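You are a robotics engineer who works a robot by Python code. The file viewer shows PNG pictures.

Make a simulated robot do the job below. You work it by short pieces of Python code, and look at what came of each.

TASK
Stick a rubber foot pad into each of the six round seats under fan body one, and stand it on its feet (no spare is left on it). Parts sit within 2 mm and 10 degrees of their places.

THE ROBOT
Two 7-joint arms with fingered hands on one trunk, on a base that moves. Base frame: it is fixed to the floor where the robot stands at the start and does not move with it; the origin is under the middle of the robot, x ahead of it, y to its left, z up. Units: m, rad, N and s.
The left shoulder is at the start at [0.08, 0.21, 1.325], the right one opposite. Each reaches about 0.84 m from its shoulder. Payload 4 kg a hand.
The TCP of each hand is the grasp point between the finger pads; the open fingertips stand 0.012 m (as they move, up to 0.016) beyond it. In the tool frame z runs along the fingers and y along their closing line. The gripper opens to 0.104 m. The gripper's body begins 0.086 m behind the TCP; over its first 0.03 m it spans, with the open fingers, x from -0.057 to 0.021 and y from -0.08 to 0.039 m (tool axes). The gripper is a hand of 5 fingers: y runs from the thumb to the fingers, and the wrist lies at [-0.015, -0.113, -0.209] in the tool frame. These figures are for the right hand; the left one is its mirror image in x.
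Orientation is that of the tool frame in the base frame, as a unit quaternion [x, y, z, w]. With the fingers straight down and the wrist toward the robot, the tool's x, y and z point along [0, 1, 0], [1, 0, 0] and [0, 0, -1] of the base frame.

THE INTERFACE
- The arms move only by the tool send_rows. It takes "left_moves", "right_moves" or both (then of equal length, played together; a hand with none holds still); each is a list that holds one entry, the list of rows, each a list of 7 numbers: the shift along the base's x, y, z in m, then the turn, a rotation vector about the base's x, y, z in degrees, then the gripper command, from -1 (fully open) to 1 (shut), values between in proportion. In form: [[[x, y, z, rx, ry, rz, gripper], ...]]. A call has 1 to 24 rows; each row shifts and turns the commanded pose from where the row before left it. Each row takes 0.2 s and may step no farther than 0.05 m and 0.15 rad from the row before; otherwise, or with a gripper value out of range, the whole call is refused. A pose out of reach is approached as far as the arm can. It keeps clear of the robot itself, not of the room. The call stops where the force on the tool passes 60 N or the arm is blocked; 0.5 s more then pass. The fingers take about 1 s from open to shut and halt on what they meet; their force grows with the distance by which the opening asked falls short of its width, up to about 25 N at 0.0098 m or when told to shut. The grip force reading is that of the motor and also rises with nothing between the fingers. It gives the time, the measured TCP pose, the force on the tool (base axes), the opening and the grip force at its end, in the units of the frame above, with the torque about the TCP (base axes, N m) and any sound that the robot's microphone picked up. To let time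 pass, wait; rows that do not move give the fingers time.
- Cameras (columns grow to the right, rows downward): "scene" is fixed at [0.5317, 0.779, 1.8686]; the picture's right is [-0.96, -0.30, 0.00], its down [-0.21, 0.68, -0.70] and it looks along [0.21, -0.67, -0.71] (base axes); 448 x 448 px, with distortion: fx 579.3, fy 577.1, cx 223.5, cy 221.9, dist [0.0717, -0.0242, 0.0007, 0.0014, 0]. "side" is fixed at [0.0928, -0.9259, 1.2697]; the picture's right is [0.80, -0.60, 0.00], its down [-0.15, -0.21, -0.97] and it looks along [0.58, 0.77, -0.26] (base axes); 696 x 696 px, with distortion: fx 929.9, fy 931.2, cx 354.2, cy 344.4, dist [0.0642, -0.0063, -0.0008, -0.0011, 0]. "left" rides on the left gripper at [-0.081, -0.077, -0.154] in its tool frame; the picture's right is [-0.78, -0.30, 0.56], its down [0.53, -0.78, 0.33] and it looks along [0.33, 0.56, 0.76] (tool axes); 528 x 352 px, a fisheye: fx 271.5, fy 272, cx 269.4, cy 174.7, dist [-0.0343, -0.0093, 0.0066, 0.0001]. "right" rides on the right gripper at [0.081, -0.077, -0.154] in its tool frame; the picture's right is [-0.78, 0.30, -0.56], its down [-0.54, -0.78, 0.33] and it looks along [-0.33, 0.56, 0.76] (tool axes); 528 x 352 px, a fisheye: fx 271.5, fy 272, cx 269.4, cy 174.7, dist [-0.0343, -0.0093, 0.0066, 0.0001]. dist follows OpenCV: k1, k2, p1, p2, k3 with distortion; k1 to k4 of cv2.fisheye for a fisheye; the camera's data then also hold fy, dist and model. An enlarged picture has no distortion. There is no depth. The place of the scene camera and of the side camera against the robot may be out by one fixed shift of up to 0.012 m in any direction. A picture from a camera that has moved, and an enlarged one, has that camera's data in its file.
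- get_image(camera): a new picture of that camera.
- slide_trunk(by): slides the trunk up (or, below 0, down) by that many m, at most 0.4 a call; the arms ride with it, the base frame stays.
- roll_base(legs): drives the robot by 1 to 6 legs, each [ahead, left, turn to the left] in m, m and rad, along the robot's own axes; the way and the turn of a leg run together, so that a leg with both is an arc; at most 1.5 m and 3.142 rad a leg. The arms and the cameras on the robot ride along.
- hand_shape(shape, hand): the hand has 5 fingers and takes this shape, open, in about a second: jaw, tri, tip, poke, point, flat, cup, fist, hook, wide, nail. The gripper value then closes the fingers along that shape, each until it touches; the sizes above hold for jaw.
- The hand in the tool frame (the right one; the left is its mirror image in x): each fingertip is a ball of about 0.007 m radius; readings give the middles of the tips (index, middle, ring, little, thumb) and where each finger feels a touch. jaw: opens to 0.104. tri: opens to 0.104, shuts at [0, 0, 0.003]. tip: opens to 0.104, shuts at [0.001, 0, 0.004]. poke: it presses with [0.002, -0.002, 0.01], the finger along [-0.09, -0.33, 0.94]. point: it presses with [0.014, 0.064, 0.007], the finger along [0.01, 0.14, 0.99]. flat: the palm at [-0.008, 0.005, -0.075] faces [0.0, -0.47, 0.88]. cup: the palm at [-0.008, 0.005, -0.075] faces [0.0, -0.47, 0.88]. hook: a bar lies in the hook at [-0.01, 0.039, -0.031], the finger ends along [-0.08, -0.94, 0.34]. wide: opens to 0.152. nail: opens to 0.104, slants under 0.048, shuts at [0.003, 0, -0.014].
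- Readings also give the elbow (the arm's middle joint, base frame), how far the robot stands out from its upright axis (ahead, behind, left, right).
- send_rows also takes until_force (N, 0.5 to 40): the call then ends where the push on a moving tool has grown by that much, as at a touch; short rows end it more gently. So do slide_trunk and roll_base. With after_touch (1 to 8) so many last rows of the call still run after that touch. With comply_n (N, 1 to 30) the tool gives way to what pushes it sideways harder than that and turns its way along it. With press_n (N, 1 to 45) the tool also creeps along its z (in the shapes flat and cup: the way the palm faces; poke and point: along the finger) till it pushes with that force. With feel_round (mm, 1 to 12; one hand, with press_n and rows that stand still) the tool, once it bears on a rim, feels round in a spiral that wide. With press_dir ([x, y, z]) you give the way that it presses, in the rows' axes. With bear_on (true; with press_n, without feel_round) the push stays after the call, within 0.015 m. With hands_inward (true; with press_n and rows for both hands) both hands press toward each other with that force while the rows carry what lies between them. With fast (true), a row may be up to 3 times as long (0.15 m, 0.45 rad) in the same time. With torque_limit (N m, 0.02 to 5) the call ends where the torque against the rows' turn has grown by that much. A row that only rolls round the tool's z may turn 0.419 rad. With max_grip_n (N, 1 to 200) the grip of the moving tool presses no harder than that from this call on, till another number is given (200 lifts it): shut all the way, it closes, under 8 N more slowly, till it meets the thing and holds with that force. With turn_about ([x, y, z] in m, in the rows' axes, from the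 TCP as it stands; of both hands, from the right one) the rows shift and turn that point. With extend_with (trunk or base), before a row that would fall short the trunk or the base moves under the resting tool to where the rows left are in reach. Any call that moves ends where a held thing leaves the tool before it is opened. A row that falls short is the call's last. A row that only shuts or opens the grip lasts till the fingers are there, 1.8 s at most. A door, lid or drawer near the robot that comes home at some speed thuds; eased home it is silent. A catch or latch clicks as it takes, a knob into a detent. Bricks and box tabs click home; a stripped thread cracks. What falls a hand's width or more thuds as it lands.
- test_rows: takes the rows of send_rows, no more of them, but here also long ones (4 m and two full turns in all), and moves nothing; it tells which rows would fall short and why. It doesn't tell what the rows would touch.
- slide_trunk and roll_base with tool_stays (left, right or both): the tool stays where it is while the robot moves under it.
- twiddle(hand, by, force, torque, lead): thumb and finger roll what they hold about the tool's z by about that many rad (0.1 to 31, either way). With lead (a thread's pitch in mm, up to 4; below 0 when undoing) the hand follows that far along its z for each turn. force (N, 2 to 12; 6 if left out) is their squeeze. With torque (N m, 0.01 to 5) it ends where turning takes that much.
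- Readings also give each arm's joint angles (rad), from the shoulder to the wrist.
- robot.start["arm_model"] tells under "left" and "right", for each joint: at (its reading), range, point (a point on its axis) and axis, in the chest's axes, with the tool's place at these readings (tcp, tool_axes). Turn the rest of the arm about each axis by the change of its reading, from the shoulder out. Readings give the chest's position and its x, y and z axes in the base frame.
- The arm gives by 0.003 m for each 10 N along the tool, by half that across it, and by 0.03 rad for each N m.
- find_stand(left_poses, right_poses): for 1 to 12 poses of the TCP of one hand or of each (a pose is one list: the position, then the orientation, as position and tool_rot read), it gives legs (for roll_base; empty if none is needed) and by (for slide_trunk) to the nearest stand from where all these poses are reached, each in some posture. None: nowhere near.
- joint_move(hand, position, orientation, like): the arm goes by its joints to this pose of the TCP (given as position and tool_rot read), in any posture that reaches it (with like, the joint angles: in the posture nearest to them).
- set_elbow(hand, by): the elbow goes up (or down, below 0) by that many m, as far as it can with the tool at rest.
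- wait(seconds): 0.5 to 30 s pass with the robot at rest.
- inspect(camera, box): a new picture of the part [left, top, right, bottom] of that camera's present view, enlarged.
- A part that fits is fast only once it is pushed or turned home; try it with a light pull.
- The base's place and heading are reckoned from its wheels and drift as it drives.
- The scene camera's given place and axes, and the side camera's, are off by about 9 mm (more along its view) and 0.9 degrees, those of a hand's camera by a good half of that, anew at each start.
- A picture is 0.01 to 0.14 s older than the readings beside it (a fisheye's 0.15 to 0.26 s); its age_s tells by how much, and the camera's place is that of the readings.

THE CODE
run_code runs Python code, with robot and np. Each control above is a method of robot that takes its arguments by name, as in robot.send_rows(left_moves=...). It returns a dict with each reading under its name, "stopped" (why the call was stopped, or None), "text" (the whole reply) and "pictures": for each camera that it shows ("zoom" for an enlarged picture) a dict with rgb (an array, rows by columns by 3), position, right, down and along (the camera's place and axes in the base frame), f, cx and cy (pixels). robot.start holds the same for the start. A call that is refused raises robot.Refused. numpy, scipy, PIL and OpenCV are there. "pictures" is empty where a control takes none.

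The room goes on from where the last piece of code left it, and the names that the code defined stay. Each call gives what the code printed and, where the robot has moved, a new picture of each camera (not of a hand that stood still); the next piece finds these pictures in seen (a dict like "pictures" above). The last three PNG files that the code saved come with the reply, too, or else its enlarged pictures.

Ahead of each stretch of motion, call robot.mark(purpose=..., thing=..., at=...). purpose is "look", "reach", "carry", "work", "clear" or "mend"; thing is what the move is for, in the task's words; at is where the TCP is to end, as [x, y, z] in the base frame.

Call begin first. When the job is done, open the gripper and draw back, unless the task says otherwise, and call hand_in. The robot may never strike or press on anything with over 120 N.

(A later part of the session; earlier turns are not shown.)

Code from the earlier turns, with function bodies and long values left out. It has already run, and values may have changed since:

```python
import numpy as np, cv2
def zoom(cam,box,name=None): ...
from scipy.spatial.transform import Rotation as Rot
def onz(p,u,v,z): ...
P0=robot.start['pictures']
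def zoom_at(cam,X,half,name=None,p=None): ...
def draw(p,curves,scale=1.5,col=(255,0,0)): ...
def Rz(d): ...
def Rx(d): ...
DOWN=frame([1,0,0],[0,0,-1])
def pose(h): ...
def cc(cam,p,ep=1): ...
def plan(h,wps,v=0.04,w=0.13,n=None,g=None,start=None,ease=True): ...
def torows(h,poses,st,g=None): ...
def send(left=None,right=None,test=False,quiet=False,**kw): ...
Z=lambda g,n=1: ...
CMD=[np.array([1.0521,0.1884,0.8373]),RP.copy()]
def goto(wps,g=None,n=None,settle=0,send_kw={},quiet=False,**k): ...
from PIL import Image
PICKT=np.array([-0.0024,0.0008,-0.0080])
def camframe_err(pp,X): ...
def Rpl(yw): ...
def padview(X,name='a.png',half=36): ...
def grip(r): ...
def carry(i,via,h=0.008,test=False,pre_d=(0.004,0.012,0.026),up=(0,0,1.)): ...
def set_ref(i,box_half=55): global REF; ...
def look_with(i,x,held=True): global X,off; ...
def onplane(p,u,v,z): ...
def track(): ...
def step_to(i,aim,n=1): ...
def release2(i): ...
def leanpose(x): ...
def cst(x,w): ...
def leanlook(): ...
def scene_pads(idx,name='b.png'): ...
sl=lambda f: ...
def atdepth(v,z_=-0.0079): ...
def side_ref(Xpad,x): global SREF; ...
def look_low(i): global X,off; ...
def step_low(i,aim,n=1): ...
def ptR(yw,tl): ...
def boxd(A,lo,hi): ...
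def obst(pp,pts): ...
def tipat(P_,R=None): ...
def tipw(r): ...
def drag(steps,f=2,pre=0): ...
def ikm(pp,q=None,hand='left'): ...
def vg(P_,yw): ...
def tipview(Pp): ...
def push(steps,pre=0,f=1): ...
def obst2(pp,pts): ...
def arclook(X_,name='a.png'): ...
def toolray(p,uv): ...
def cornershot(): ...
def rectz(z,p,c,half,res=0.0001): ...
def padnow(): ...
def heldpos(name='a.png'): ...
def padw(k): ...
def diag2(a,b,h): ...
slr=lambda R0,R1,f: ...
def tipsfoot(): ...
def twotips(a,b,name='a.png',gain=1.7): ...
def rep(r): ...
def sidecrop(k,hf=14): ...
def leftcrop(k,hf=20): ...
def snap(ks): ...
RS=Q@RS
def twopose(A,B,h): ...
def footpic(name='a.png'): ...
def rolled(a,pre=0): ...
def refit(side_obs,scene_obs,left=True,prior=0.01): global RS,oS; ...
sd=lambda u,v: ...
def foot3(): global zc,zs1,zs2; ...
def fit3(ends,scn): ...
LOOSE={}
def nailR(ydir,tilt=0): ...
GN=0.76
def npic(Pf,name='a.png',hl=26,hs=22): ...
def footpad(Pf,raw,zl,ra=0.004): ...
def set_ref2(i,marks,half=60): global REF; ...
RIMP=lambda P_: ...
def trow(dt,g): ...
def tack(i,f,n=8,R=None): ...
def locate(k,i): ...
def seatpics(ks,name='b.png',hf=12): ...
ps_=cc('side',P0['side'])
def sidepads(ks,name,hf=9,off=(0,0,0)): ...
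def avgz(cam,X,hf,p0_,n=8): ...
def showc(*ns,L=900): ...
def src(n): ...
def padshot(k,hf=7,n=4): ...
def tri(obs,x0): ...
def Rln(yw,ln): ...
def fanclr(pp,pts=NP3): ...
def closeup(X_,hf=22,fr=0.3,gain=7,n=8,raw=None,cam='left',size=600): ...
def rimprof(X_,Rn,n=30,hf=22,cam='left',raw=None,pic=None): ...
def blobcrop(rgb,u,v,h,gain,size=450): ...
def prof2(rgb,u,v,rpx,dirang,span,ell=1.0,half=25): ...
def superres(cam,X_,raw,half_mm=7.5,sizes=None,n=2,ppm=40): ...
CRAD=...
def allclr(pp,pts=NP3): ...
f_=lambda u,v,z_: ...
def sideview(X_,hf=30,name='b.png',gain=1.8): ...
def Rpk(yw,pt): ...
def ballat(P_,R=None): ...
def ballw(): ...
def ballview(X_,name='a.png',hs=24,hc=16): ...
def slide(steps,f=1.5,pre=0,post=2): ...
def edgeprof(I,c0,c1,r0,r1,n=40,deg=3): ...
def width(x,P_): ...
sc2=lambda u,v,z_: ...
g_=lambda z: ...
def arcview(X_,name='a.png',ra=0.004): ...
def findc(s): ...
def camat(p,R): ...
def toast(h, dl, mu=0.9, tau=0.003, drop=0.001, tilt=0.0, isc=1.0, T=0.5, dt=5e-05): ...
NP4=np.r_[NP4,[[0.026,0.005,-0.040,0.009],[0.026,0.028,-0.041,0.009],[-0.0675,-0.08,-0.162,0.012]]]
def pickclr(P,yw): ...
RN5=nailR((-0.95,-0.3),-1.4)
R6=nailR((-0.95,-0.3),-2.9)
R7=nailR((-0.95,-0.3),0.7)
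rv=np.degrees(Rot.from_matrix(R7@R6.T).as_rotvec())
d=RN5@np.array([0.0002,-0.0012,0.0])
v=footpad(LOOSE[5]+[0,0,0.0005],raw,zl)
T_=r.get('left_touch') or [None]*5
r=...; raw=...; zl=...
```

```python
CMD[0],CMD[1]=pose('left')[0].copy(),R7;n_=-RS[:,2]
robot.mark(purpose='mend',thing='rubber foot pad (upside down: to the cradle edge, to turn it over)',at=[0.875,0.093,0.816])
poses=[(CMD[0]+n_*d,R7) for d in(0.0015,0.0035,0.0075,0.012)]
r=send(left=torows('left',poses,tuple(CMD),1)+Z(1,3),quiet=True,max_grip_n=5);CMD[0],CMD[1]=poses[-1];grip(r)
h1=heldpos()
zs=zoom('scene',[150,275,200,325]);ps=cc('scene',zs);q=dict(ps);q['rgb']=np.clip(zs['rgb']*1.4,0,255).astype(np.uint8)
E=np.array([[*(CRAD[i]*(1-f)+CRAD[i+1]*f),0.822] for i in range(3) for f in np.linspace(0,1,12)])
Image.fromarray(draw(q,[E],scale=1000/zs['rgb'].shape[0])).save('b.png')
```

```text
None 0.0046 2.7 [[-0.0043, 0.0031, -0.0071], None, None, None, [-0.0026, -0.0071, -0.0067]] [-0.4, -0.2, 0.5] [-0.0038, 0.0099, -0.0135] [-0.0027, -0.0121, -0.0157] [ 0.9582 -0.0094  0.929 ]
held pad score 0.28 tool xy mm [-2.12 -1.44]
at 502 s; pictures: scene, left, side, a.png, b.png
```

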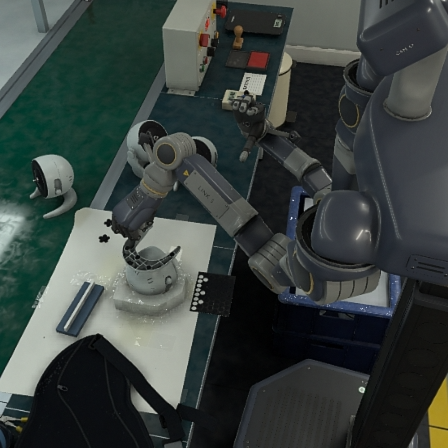

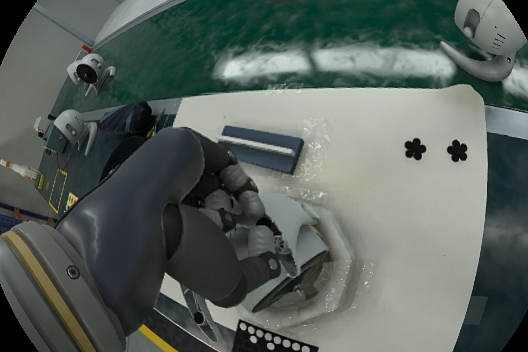

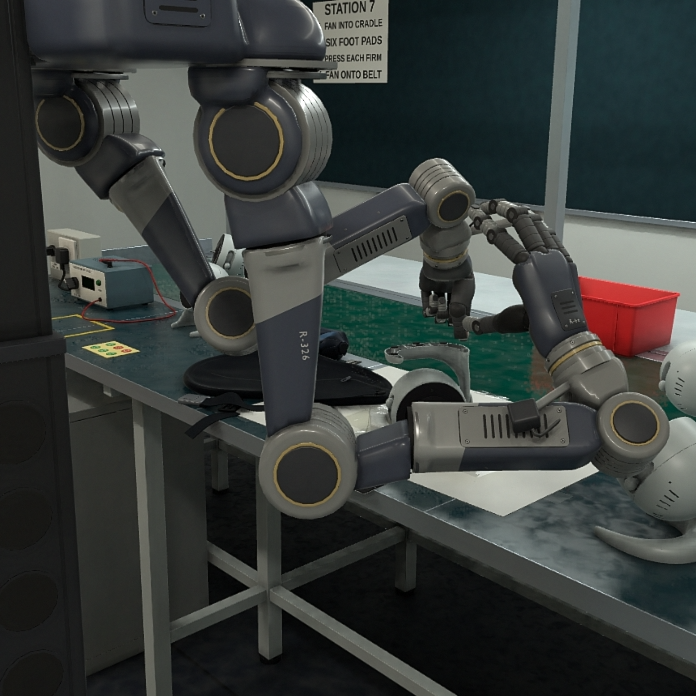

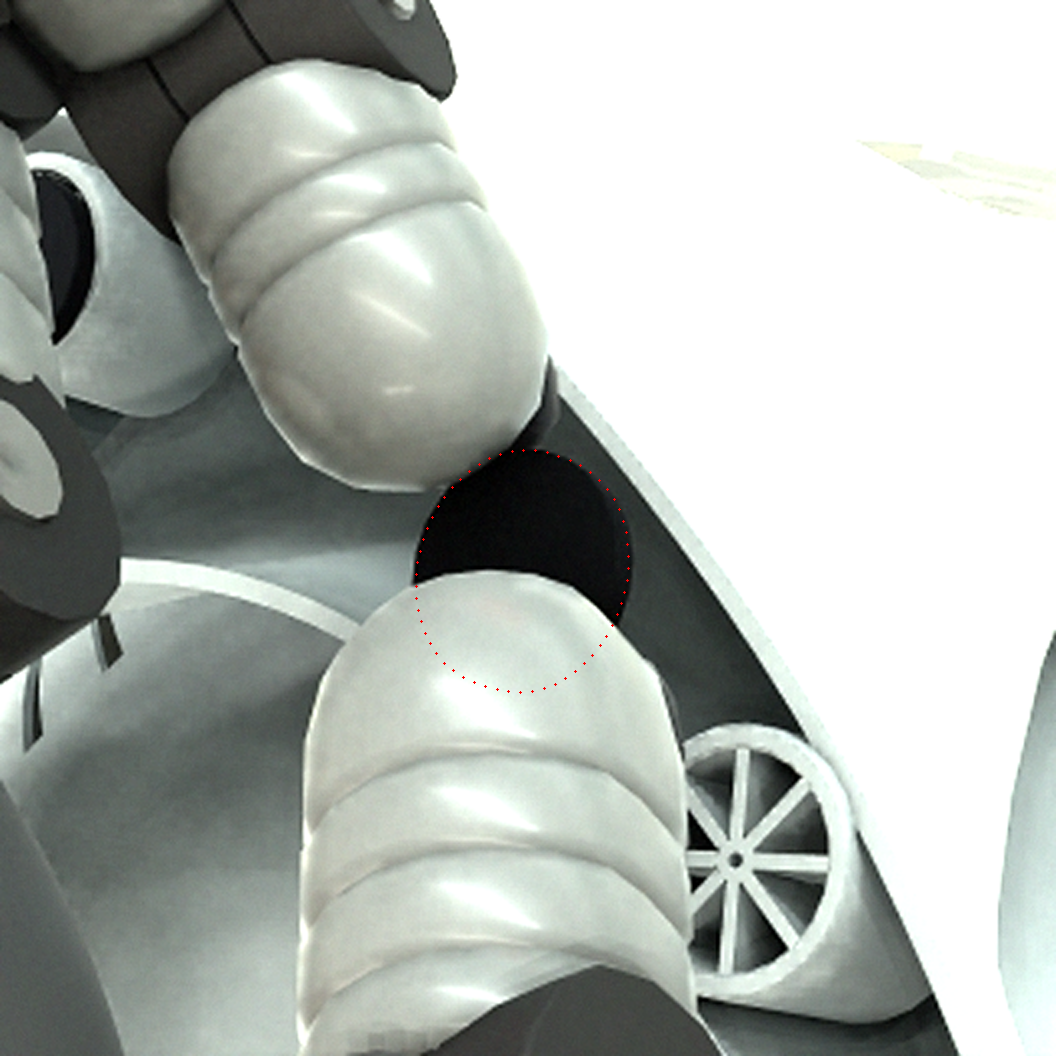

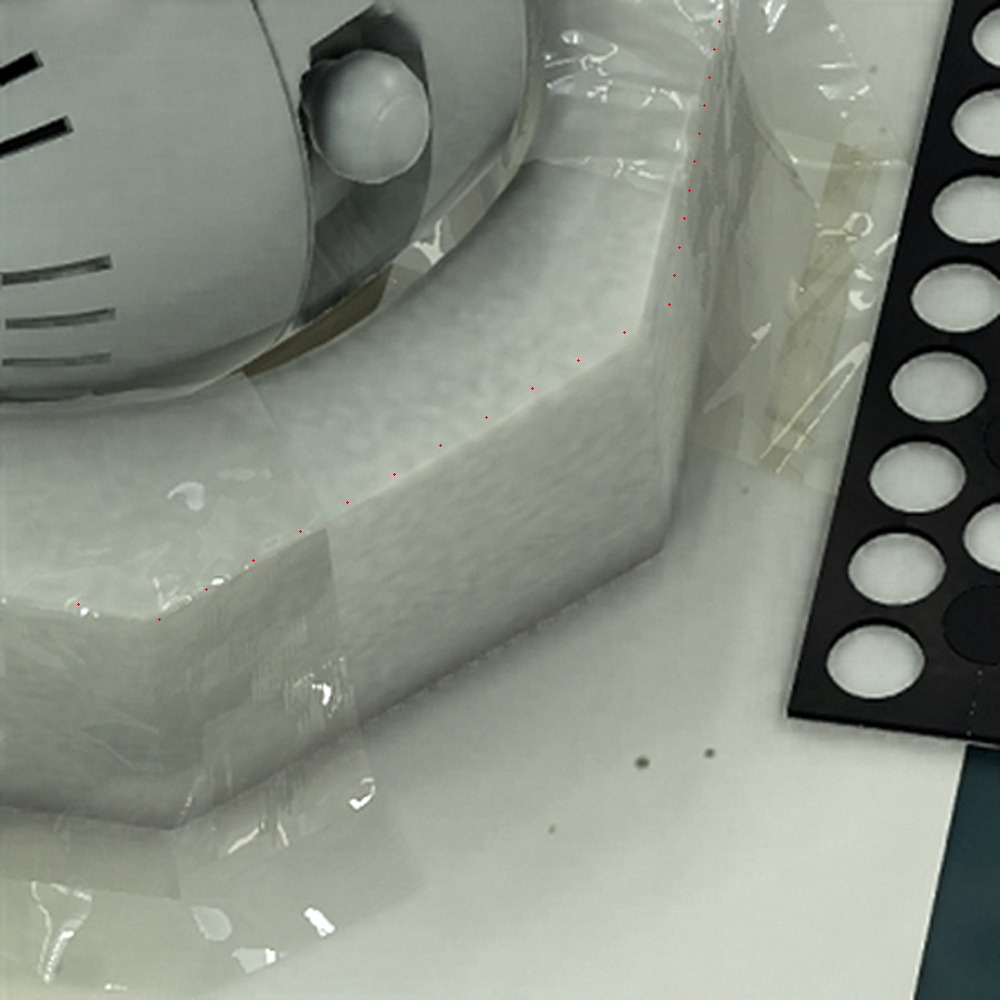

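```python
pl_,Rl=pose('left');Xh=pl_+Rl@h1
I=superres('side',Xh,ps_,half_mm=12,sizes=[40,44,48,52,56],n=2,ppm=36);a=np.clip((I-3)*3.5,0,255).astype(np.uint8)
I=superres('scene',Xh,cc('scene',P0['scene']),half_mm=12,sizes=[30,34,38,42],n=3,ppm=36);b=np.clip((I-2)*3.5,0,255).astype(np.uint8)
Image.fromarray(np.hstack([a,b])).save('a.png')
rawL=cc('left',robot.get_image(camera='left')['pictures']['left'])
Image.fromarray(closeup(Xh,hf=22,fr=0.3,gain=6,n=6,raw=rawL,size=900)).save('b.png')
```

```text
at 502 s; pictures: a.png, b.png
```

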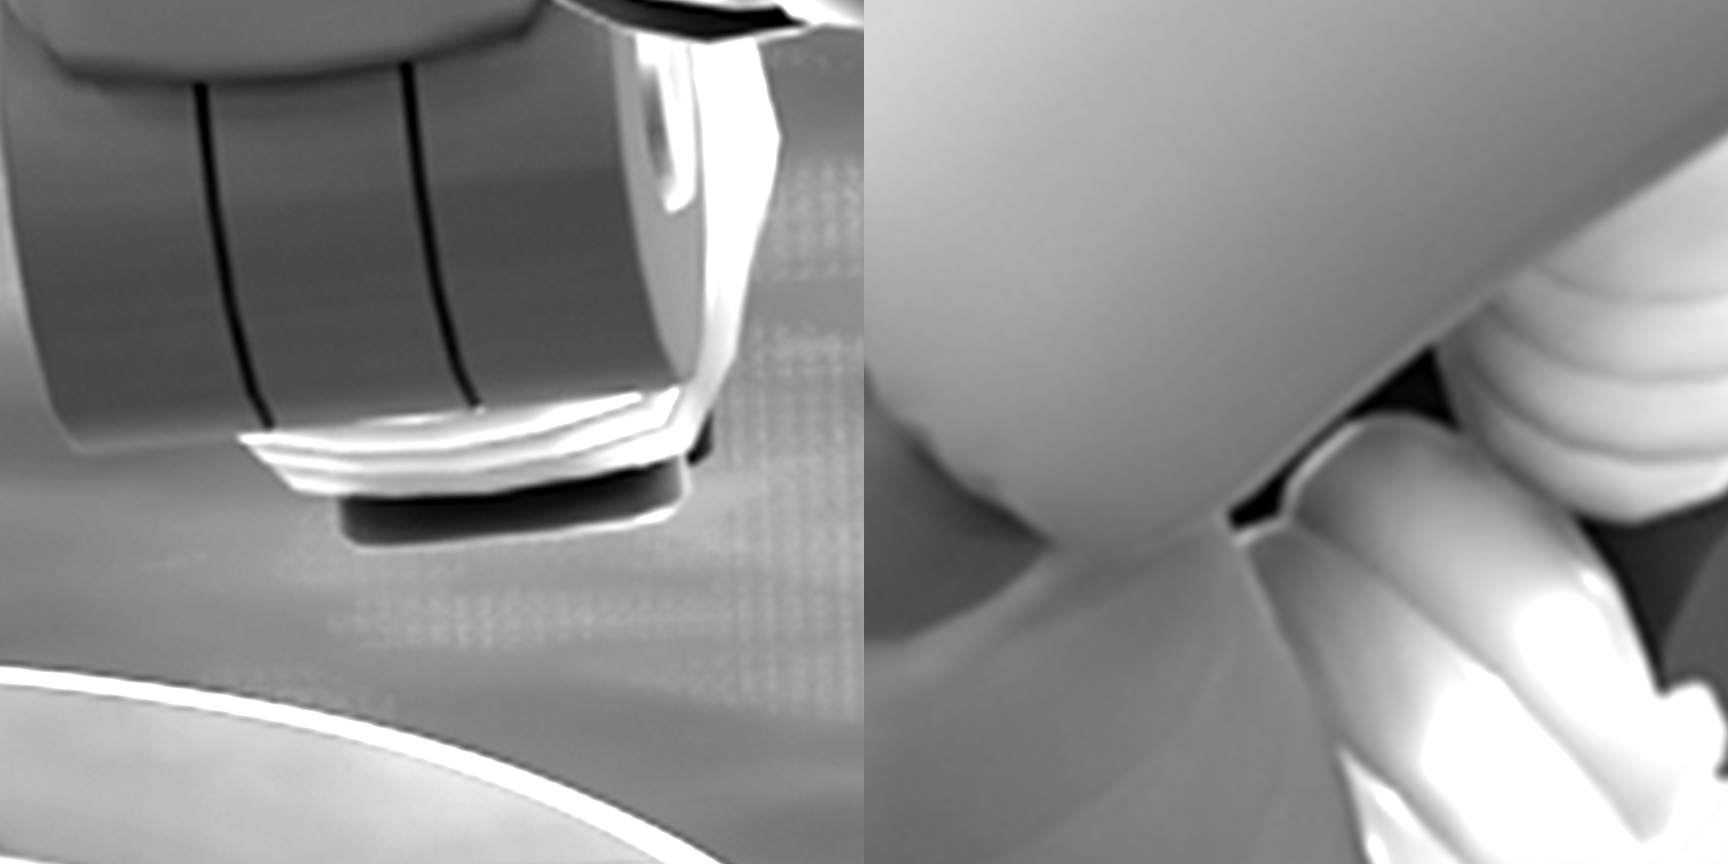

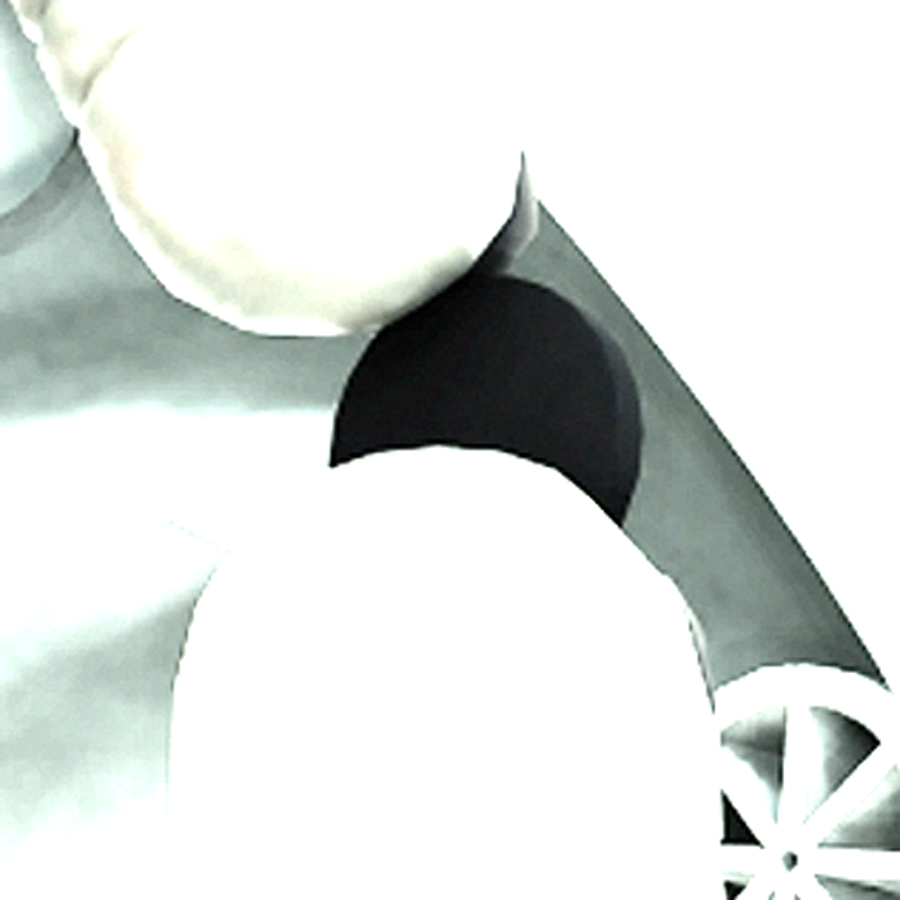

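```python
PH=np.array([-0.0021,-0.0014,-0.0082]);CK=np.array([0.878,0.0948,0.822])
for yw in(15,25,35,45,55):
    for ln in(0,6):
        R=Rln(yw,ln);u=R[:,0]*[1,1,0];u/=np.linalg.norm(u);pp=(CK+u*0.0018+[0,0,0.0025]-R@PH,R);print(yw,ln,np.round(u,2),allclr(pp,NP4),np.round(ikm(pp)[:2],2))
RT=Rz(28)@DOWN@Rx(-0.7);u=RT[:,0]*[1,1,0];tT=CK+u*0.0018+[0,0,0.0025]-RT@PH
wps=[(np.array([0.935,0.03,0.94]),slr(R7,RT,0.2)),(np.array([0.885,0.092,0.932]),slr(R7,RT,0.75)),(tT+u*0.014+[0,0,0.07],RT),(tT+u*0.010+[0,0,0.03],RT),(tT+u*0.007+[0,0,0.012],RT)]
poses,_=plan('left',wps,start=tuple(CMD),v=0.024,w=0.1)
for pp in poses: print(np.round(pp[0],3),allclr(pp,NP4))
```

```text
15 0 [-0.26  0.97  0.  ] {'foot': 11, 'head': 20, 'knob': 40, 'cradle': 1, 'bench': 41} [0.   0.66]
15 6 [-0.26  0.97 -0.  ] {'foot': 20, 'head': 20, 'knob': 41, 'cradle': 2, 'bench': 41} [0.   0.74]
25 0 [-0.42  0.91  0.  ] {'foot': 12, 'head': 22, 'knob': 33, 'cradle': 3, 'bench': 41} [0.   0.57]
25 6 [-0.42  0.91 -0.  ] {'foot': 21, 'head': 23, 'knob': 35, 'cradle': 3, 'bench': 41} [0.   0.65]
35 0 [-0.57  0.82  0.  ] {'foot': 12, 'head': 21, 'knob': 27, 'cradle': 2, 'bench': 41} [0.   0.47]
35 6 [-0.57  0.82 -0.  ] {'foot': 22, 'head': 22, 'knob': 28, 'cradle': 2, 'bench': 41} [0.   0.55]
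45 0 [-0.71  0.71  0.  ] {'foot': 8, 'head': 18, 'knob': 20, 'cradle': 1, 'bench': 41} [0.   0.39]
45 6 [-0.71  0.71 -0.  ] {'foot': 17, 'head': 19, 'knob': 22, 'cradle': 1, 'bench': 41} [0.   0.46]
55 0 [-0.82  0.57  0.  ] {'foot': 1, 'head': 12, 'knob': 13, 'cradle': 0, 'bench': 41} [0.   0.32]
55 6 [-0.82  0.57 -0.  ] {'foot': 10, 'head': 13, 'knob': 15, 'cradle': 1, 'bench': 41} [0.   0.37]
[0.951 0.001 0.934] {'foot': 17, 'head': 58, 'knob': 118, 'cradle': 116, 'bench': 157}
[0.94  0.022 0.939] {'foot': 25, 'head': 60, 'knob': 111, 'cradle': 122, 'bench': 163}
[0.927 0.042 0.94 ] {'foot': 27, 'head': 59, 'knob': 103, 'cradle': 123, 'bench': 164}
[0.912 0.06  0.938] {'foot': 28, 'head': 62, 'knob': 96, 'cradle': 122, 'bench': 163}
[0.896 0.078 0.936] {'foot': 28, 'head': 68, 'knob': 94, 'cradle': 119, 'bench': 160}
[0.882 0.096 0.929] {'foot': 29, 'head': 74, 'knob': 93, 'cradle': 113, 'bench': 154}
[0.874 0.107 0.91 ] {'foot': 29, 'head': 68, 'knob': 82, 'cradle': 94, 'bench': 135}
[0.871 0.111 0.886] {'foot': 36, 'head': 58, 'knob': 69, 'cradle': 73, 'bench': 111}
[0.872 0.11  0.863] {'foot': 34, 'head': 45, 'knob': 53, 'cradle': 49, 'bench': 87}
[0.873 0.107 0.839] {'foot': 25, 'head': 34, 'knob': 41, 'cradle': 26, 'bench': 64}
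[0.874 0.105 0.828] {'foot': 21, 'head': 30, 'knob': 38, 'cradle': 16, 'bench': 53}
at 502 s; pictures: none, as the robot has not moved
```

```python
r=goto(wps,g=1,v=0.022,w=0.1,settle=3,quiet=True,send_kw=dict(max_grip_n=5));grip(r)
h1=heldpos('b.png')
raw,z,zs=padview(CK,'a.png',34)
```

```text
None 0.0046 3.2 [[-0.004, 0.0041, -0.0069], None, None, None, [-0.0035, -0.0064, -0.0068]] [-1.0, -0.1, 1.0] [-0.0038, 0.0099, -0.0135] [-0.0027, -0.0121, -0.0157] [0.8756 0.1046 0.8293]
held pad score 0.46 tool xy mm [-2.28 -1.56]
at 505 s; pictures: scene, left, side, b.png, a.png
```

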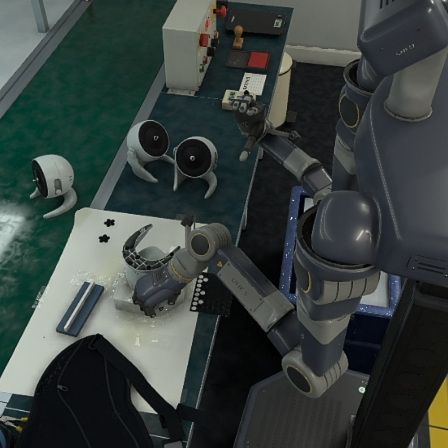

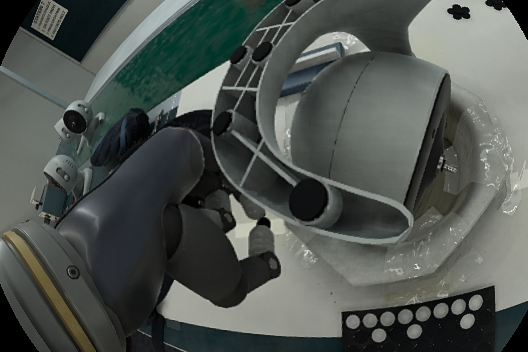

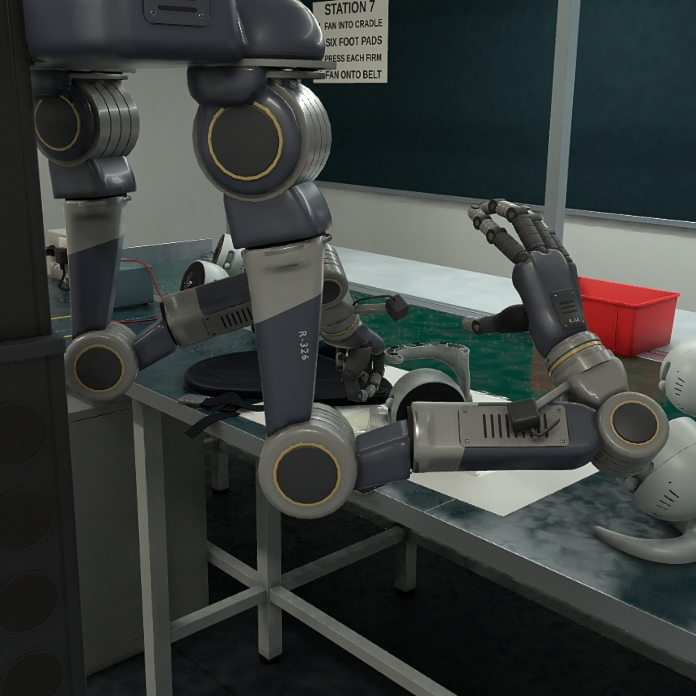

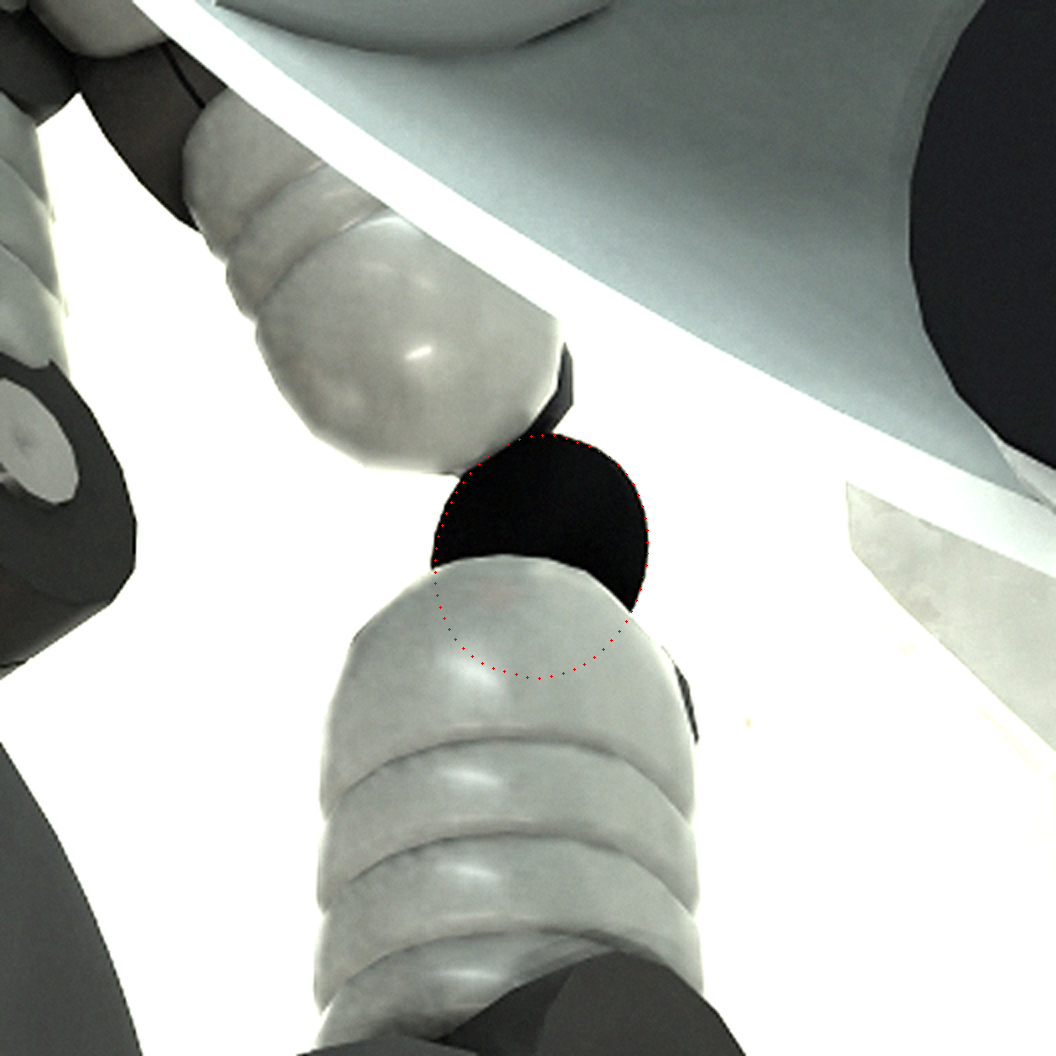

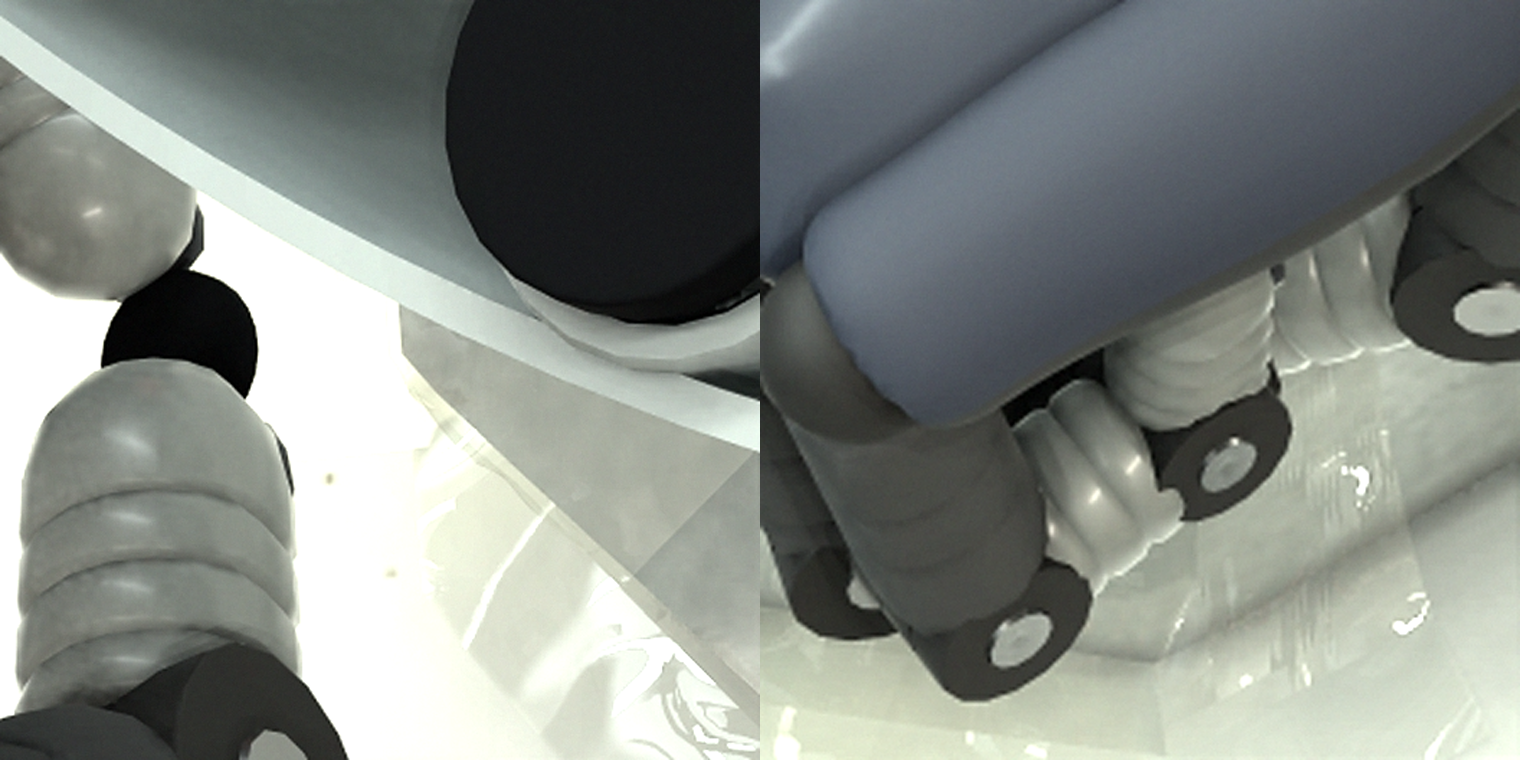

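```python
p=cc('left',z);N=z['rgb'].shape[0];Cw=onz(p,402*N/760,354*N/760,0.822);print('corner',Cw)
vC=camframe_err(raw,Cw)+PICKT-[-0.0013,0.0019,0.0006];print('corner in tool',np.round(vC*1e3,1),'pad',h1)
E2=[onz(p,u*N/760,v*N/760,0.822) for u,v in((402,310),(500,452),(640,582))];print([np.round(e,4) for e in E2])
zl=zoom('left',[280,170,350,240]);z1=zoom('left',[198,98,248,148]);z2=zoom('left',[222,30,282,90])
Image.fromarray(np.hstack([cv2.resize(np.clip(q['rgb']*2.6,0,255).astype(np.uint8),(640,640),interpolation=cv2.INTER_CUBIC) for q in(zl,z1,z2)])).save('a.png')
zs=zoom_at('side',CK+[0,0.005,0.008],24,None,ps_);Image.fromarray(np.clip(zs['rgb']*1.8,0,255).astype(np.uint8)).save('b.png')
```

```text
corner [0.8788 0.0929 0.822 ]
corner in tool [-10.1  -2.2   7.5] pad [-0.0023 -0.0016 -0.0076]
[array([0.8817, 0.0932, 0.822 ]), array([0.8724, 0.0849, 0.822 ]), array([0.8647, 0.0744, 0.822 ])]
at 505 s; pictures: a.png, b.png
```

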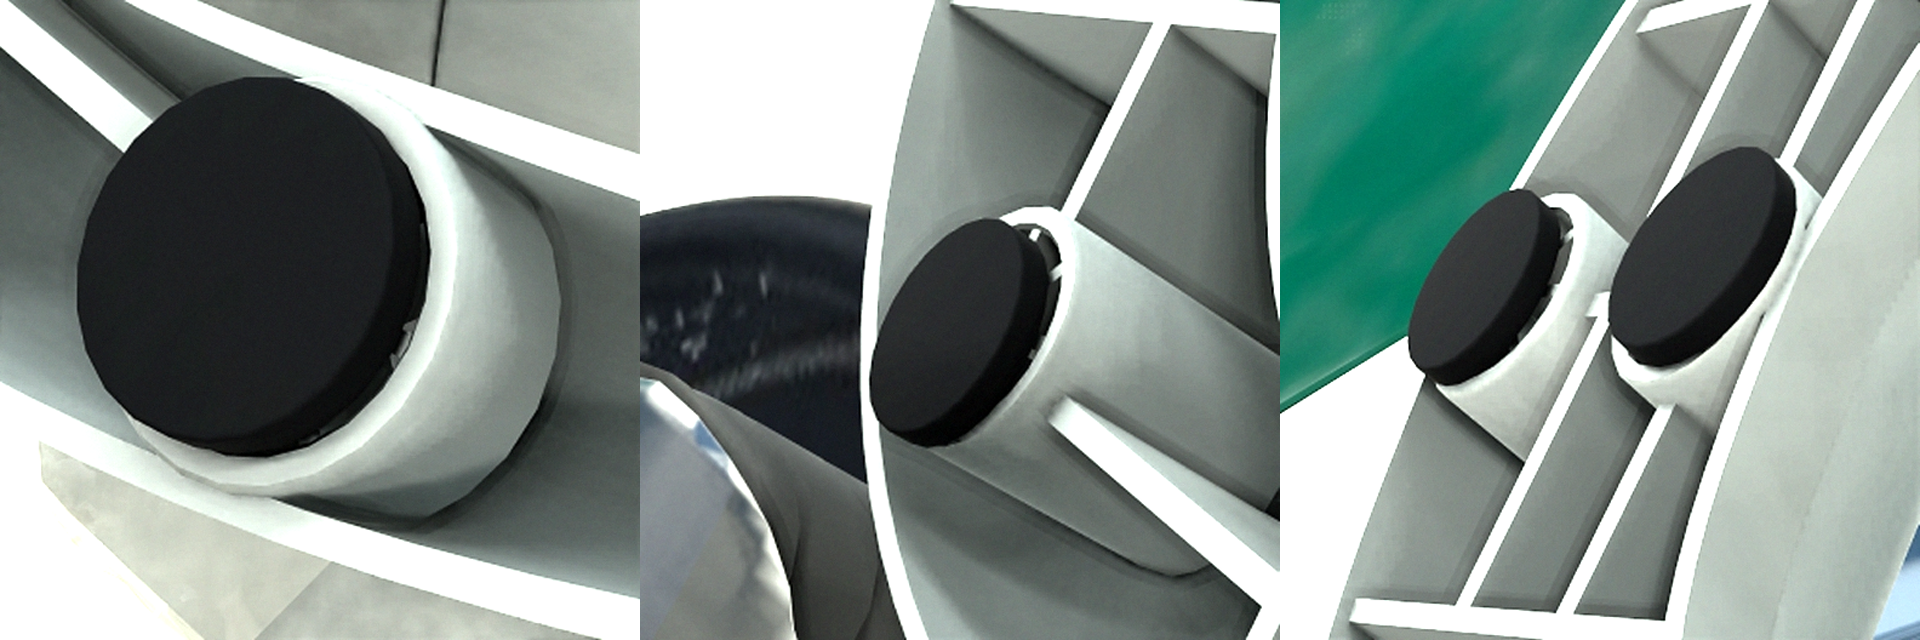

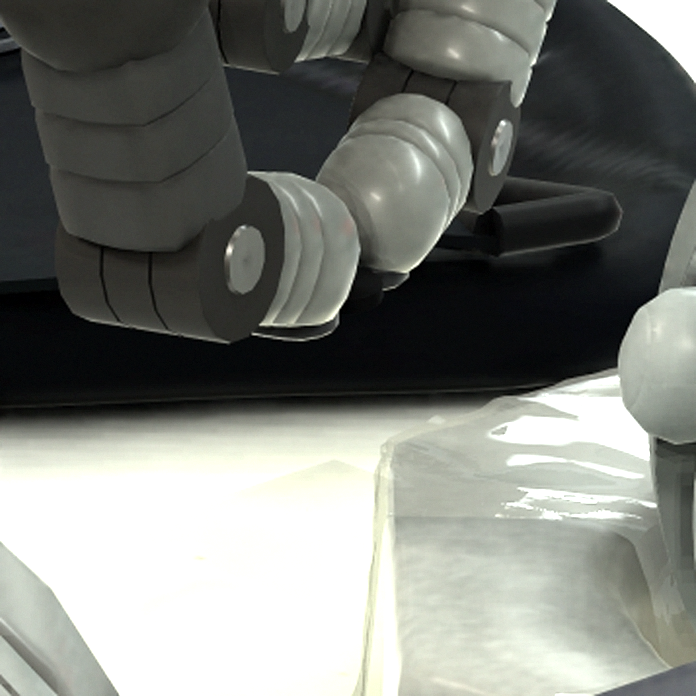

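```python
d=np.array([-0.0061,-0.0010,0.0136])
r=goto([(CMD[0]+RT@(d*[0.8,0.8,0.55]),RT),(CMD[0]+RT@d,RT)],g=1,n=3,settle=3,quiet=True);grip(r)
raw=cc('left',robot.get_image(camera='left')['pictures']['left']);zl=zoom_at('left',CK,30,None,raw);zs=zoom_at('side',CK+[0,0.002,0.002],16,None,ps_)
Image.fromarray(np.hstack([cv2.resize(np.clip(q['rgb']*g_,0,255).astype(np.uint8),(850,850),interpolation=cv2.INTER_CUBIC) for q,g_ in((zl,2.0),(zs,1.8))])).save('a.png')
```

```text
None 0.0046 3.2 [[-0.0035, 0.0038, -0.0059], None, None, None, [-0.0025, -0.0069, -0.0063]] [-0.5, 0.5, -0.2] [-0.0038, 0.0099, -0.0135] [-0.0027, -0.0121, -0.0157] [0.8762 0.1008 0.8135]
at 506 s; pictures: scene, left, side, a.png
```

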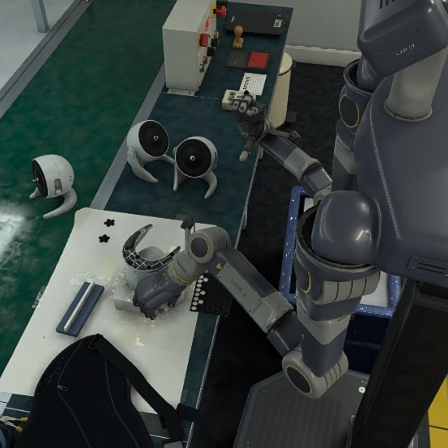

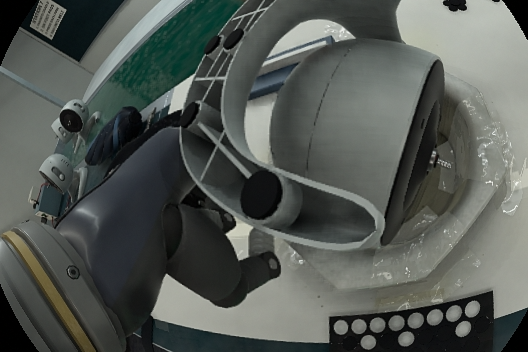

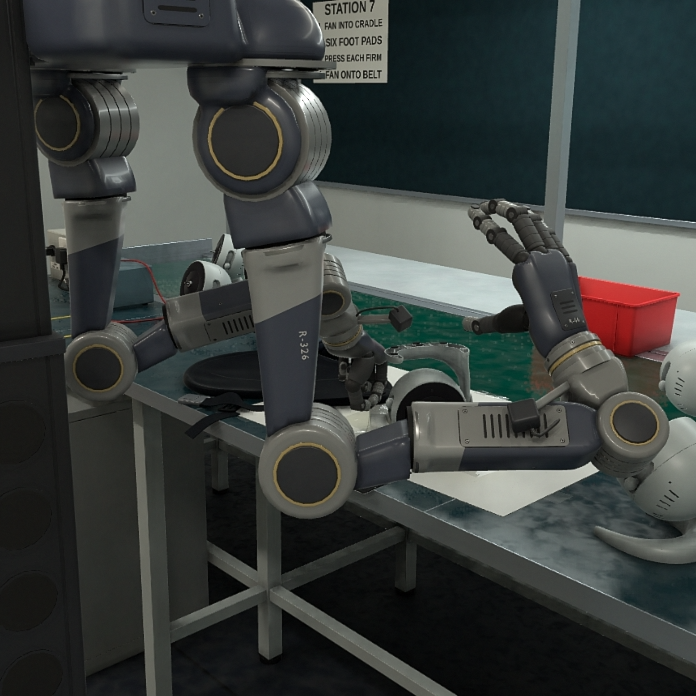

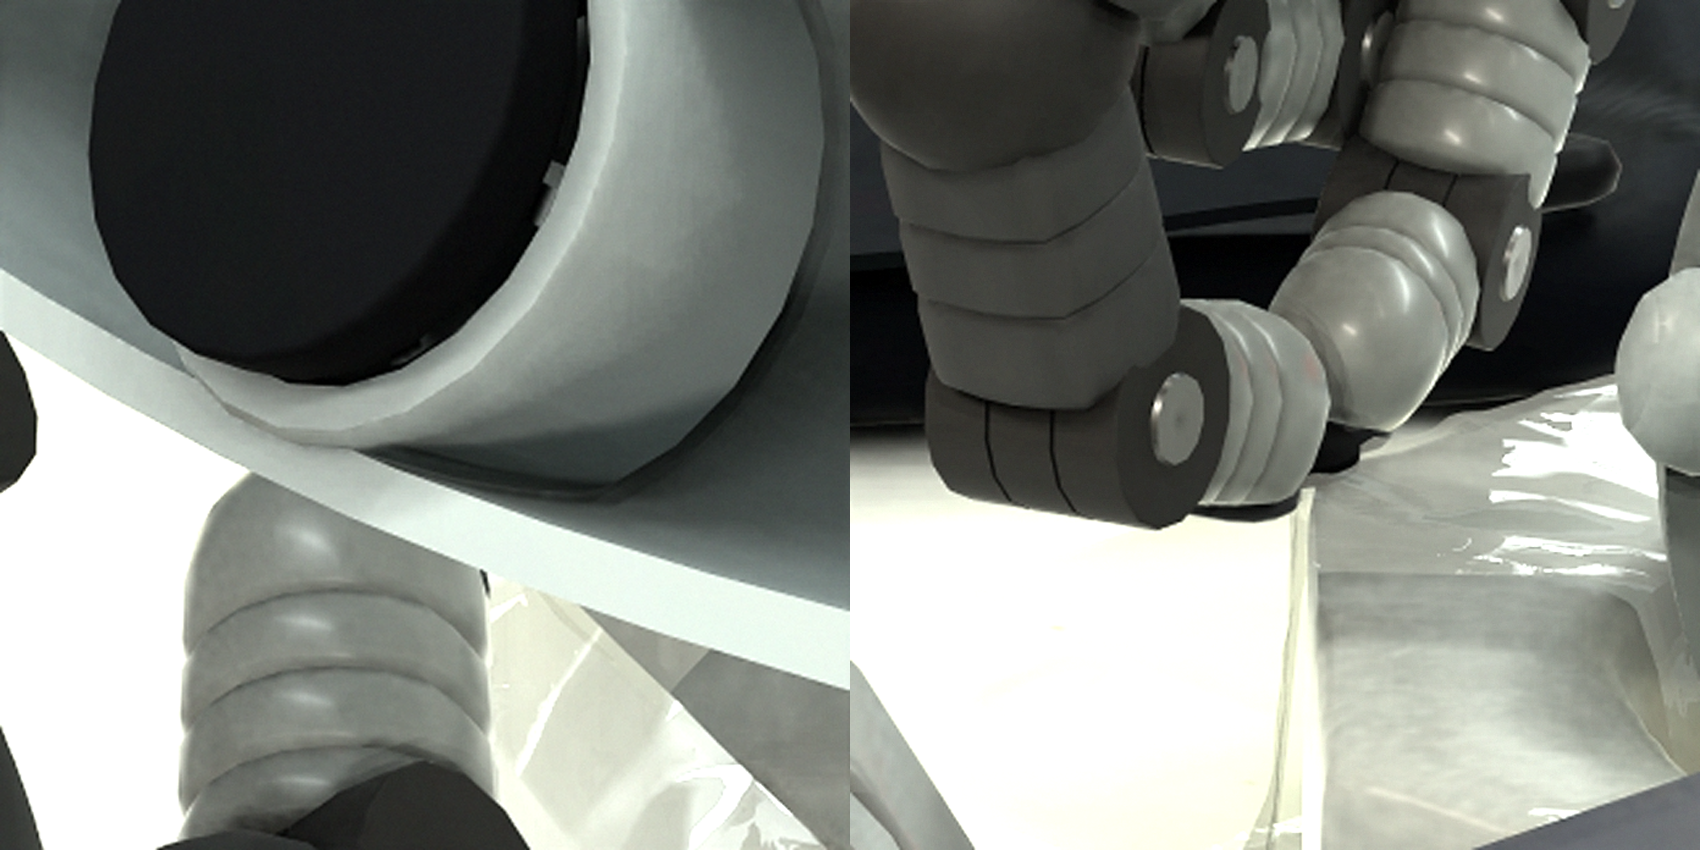

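```python
r=goto([(CMD[0]+RT@np.array([-0.0011,-0.0001,0.0]),RT)],g=1,n=1,settle=2,quiet=True);grip(r)
zs0=zoom_at('side',CK+[0,0.002,0.002],16,None,ps_)
Image.fromarray(cv2.resize(np.clip(zs0['rgb']*1.8,0,255).astype(np.uint8),(850,850),interpolation=cv2.INTER_CUBIC)).save('a.png')
```

```text
None 0.0046 3.0 [[-0.0036, 0.004, -0.0077], None, None, None, [-0.0033, -0.0061, -0.0072]] [-0.2, -0.4, -0.1] [-0.0038, 0.0099, -0.0135] [-0.0027, -0.0121, -0.0157] [0.8759 0.0984 0.815 ]
at 507 s; pictures: scene, side, a.png
```

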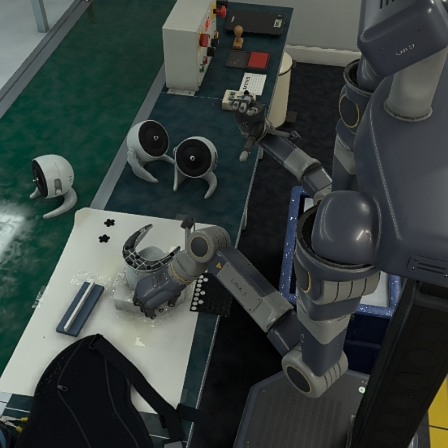

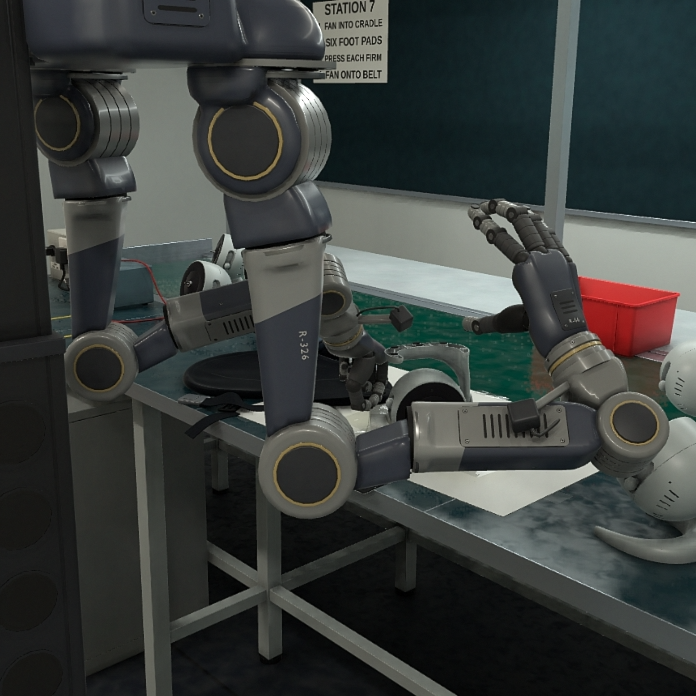

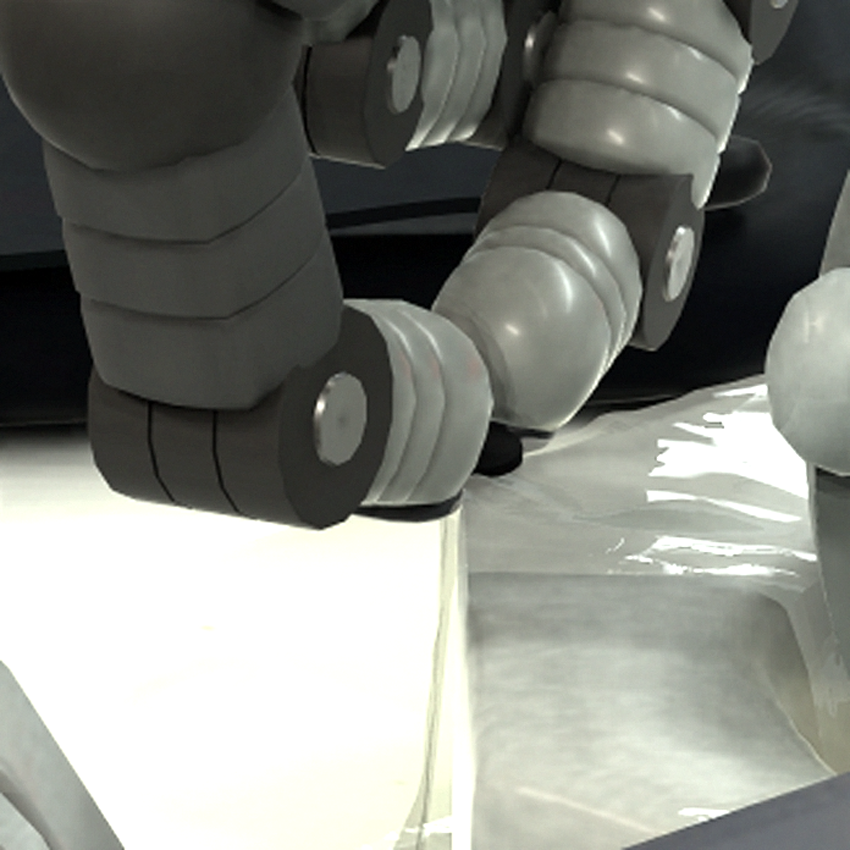

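```python
r=send(left=Z(0.5,4),quiet=True);grip(r);print([l for l in r['text'].split('\n') if 'heard' in l])
X_=np.array([0.868,0.11,0.782])
raw=cc('left',robot.get_image(camera='left')['pictures']['left']);zl=zoom_at('left',X_,50,None,raw);zs=zoom_at('side',X_+[0,0,0.02],40,None,ps_);zc=zoom_at('scene',X_,26,None,cc('scene',P0['scene']))
Image.fromarray(np.hstack([cv2.resize(np.clip(q['rgb']*g_,0,255).astype(np.uint8),(640,640),interpolation=cv2.INTER_CUBIC) for q,g_ in((zl,1.7),(zs,1.5),(zc,1.4))])).save('a.png')
```

```text
None 0.0259 0.0 None [-0.2, -0.6, -0.2] [-0.0017, 0.02, -0.0131] [-0.0022, -0.0207, -0.0158] [0.876  0.0985 0.815 ]
[]
at 509 s; pictures: scene, left, side, a.png
```

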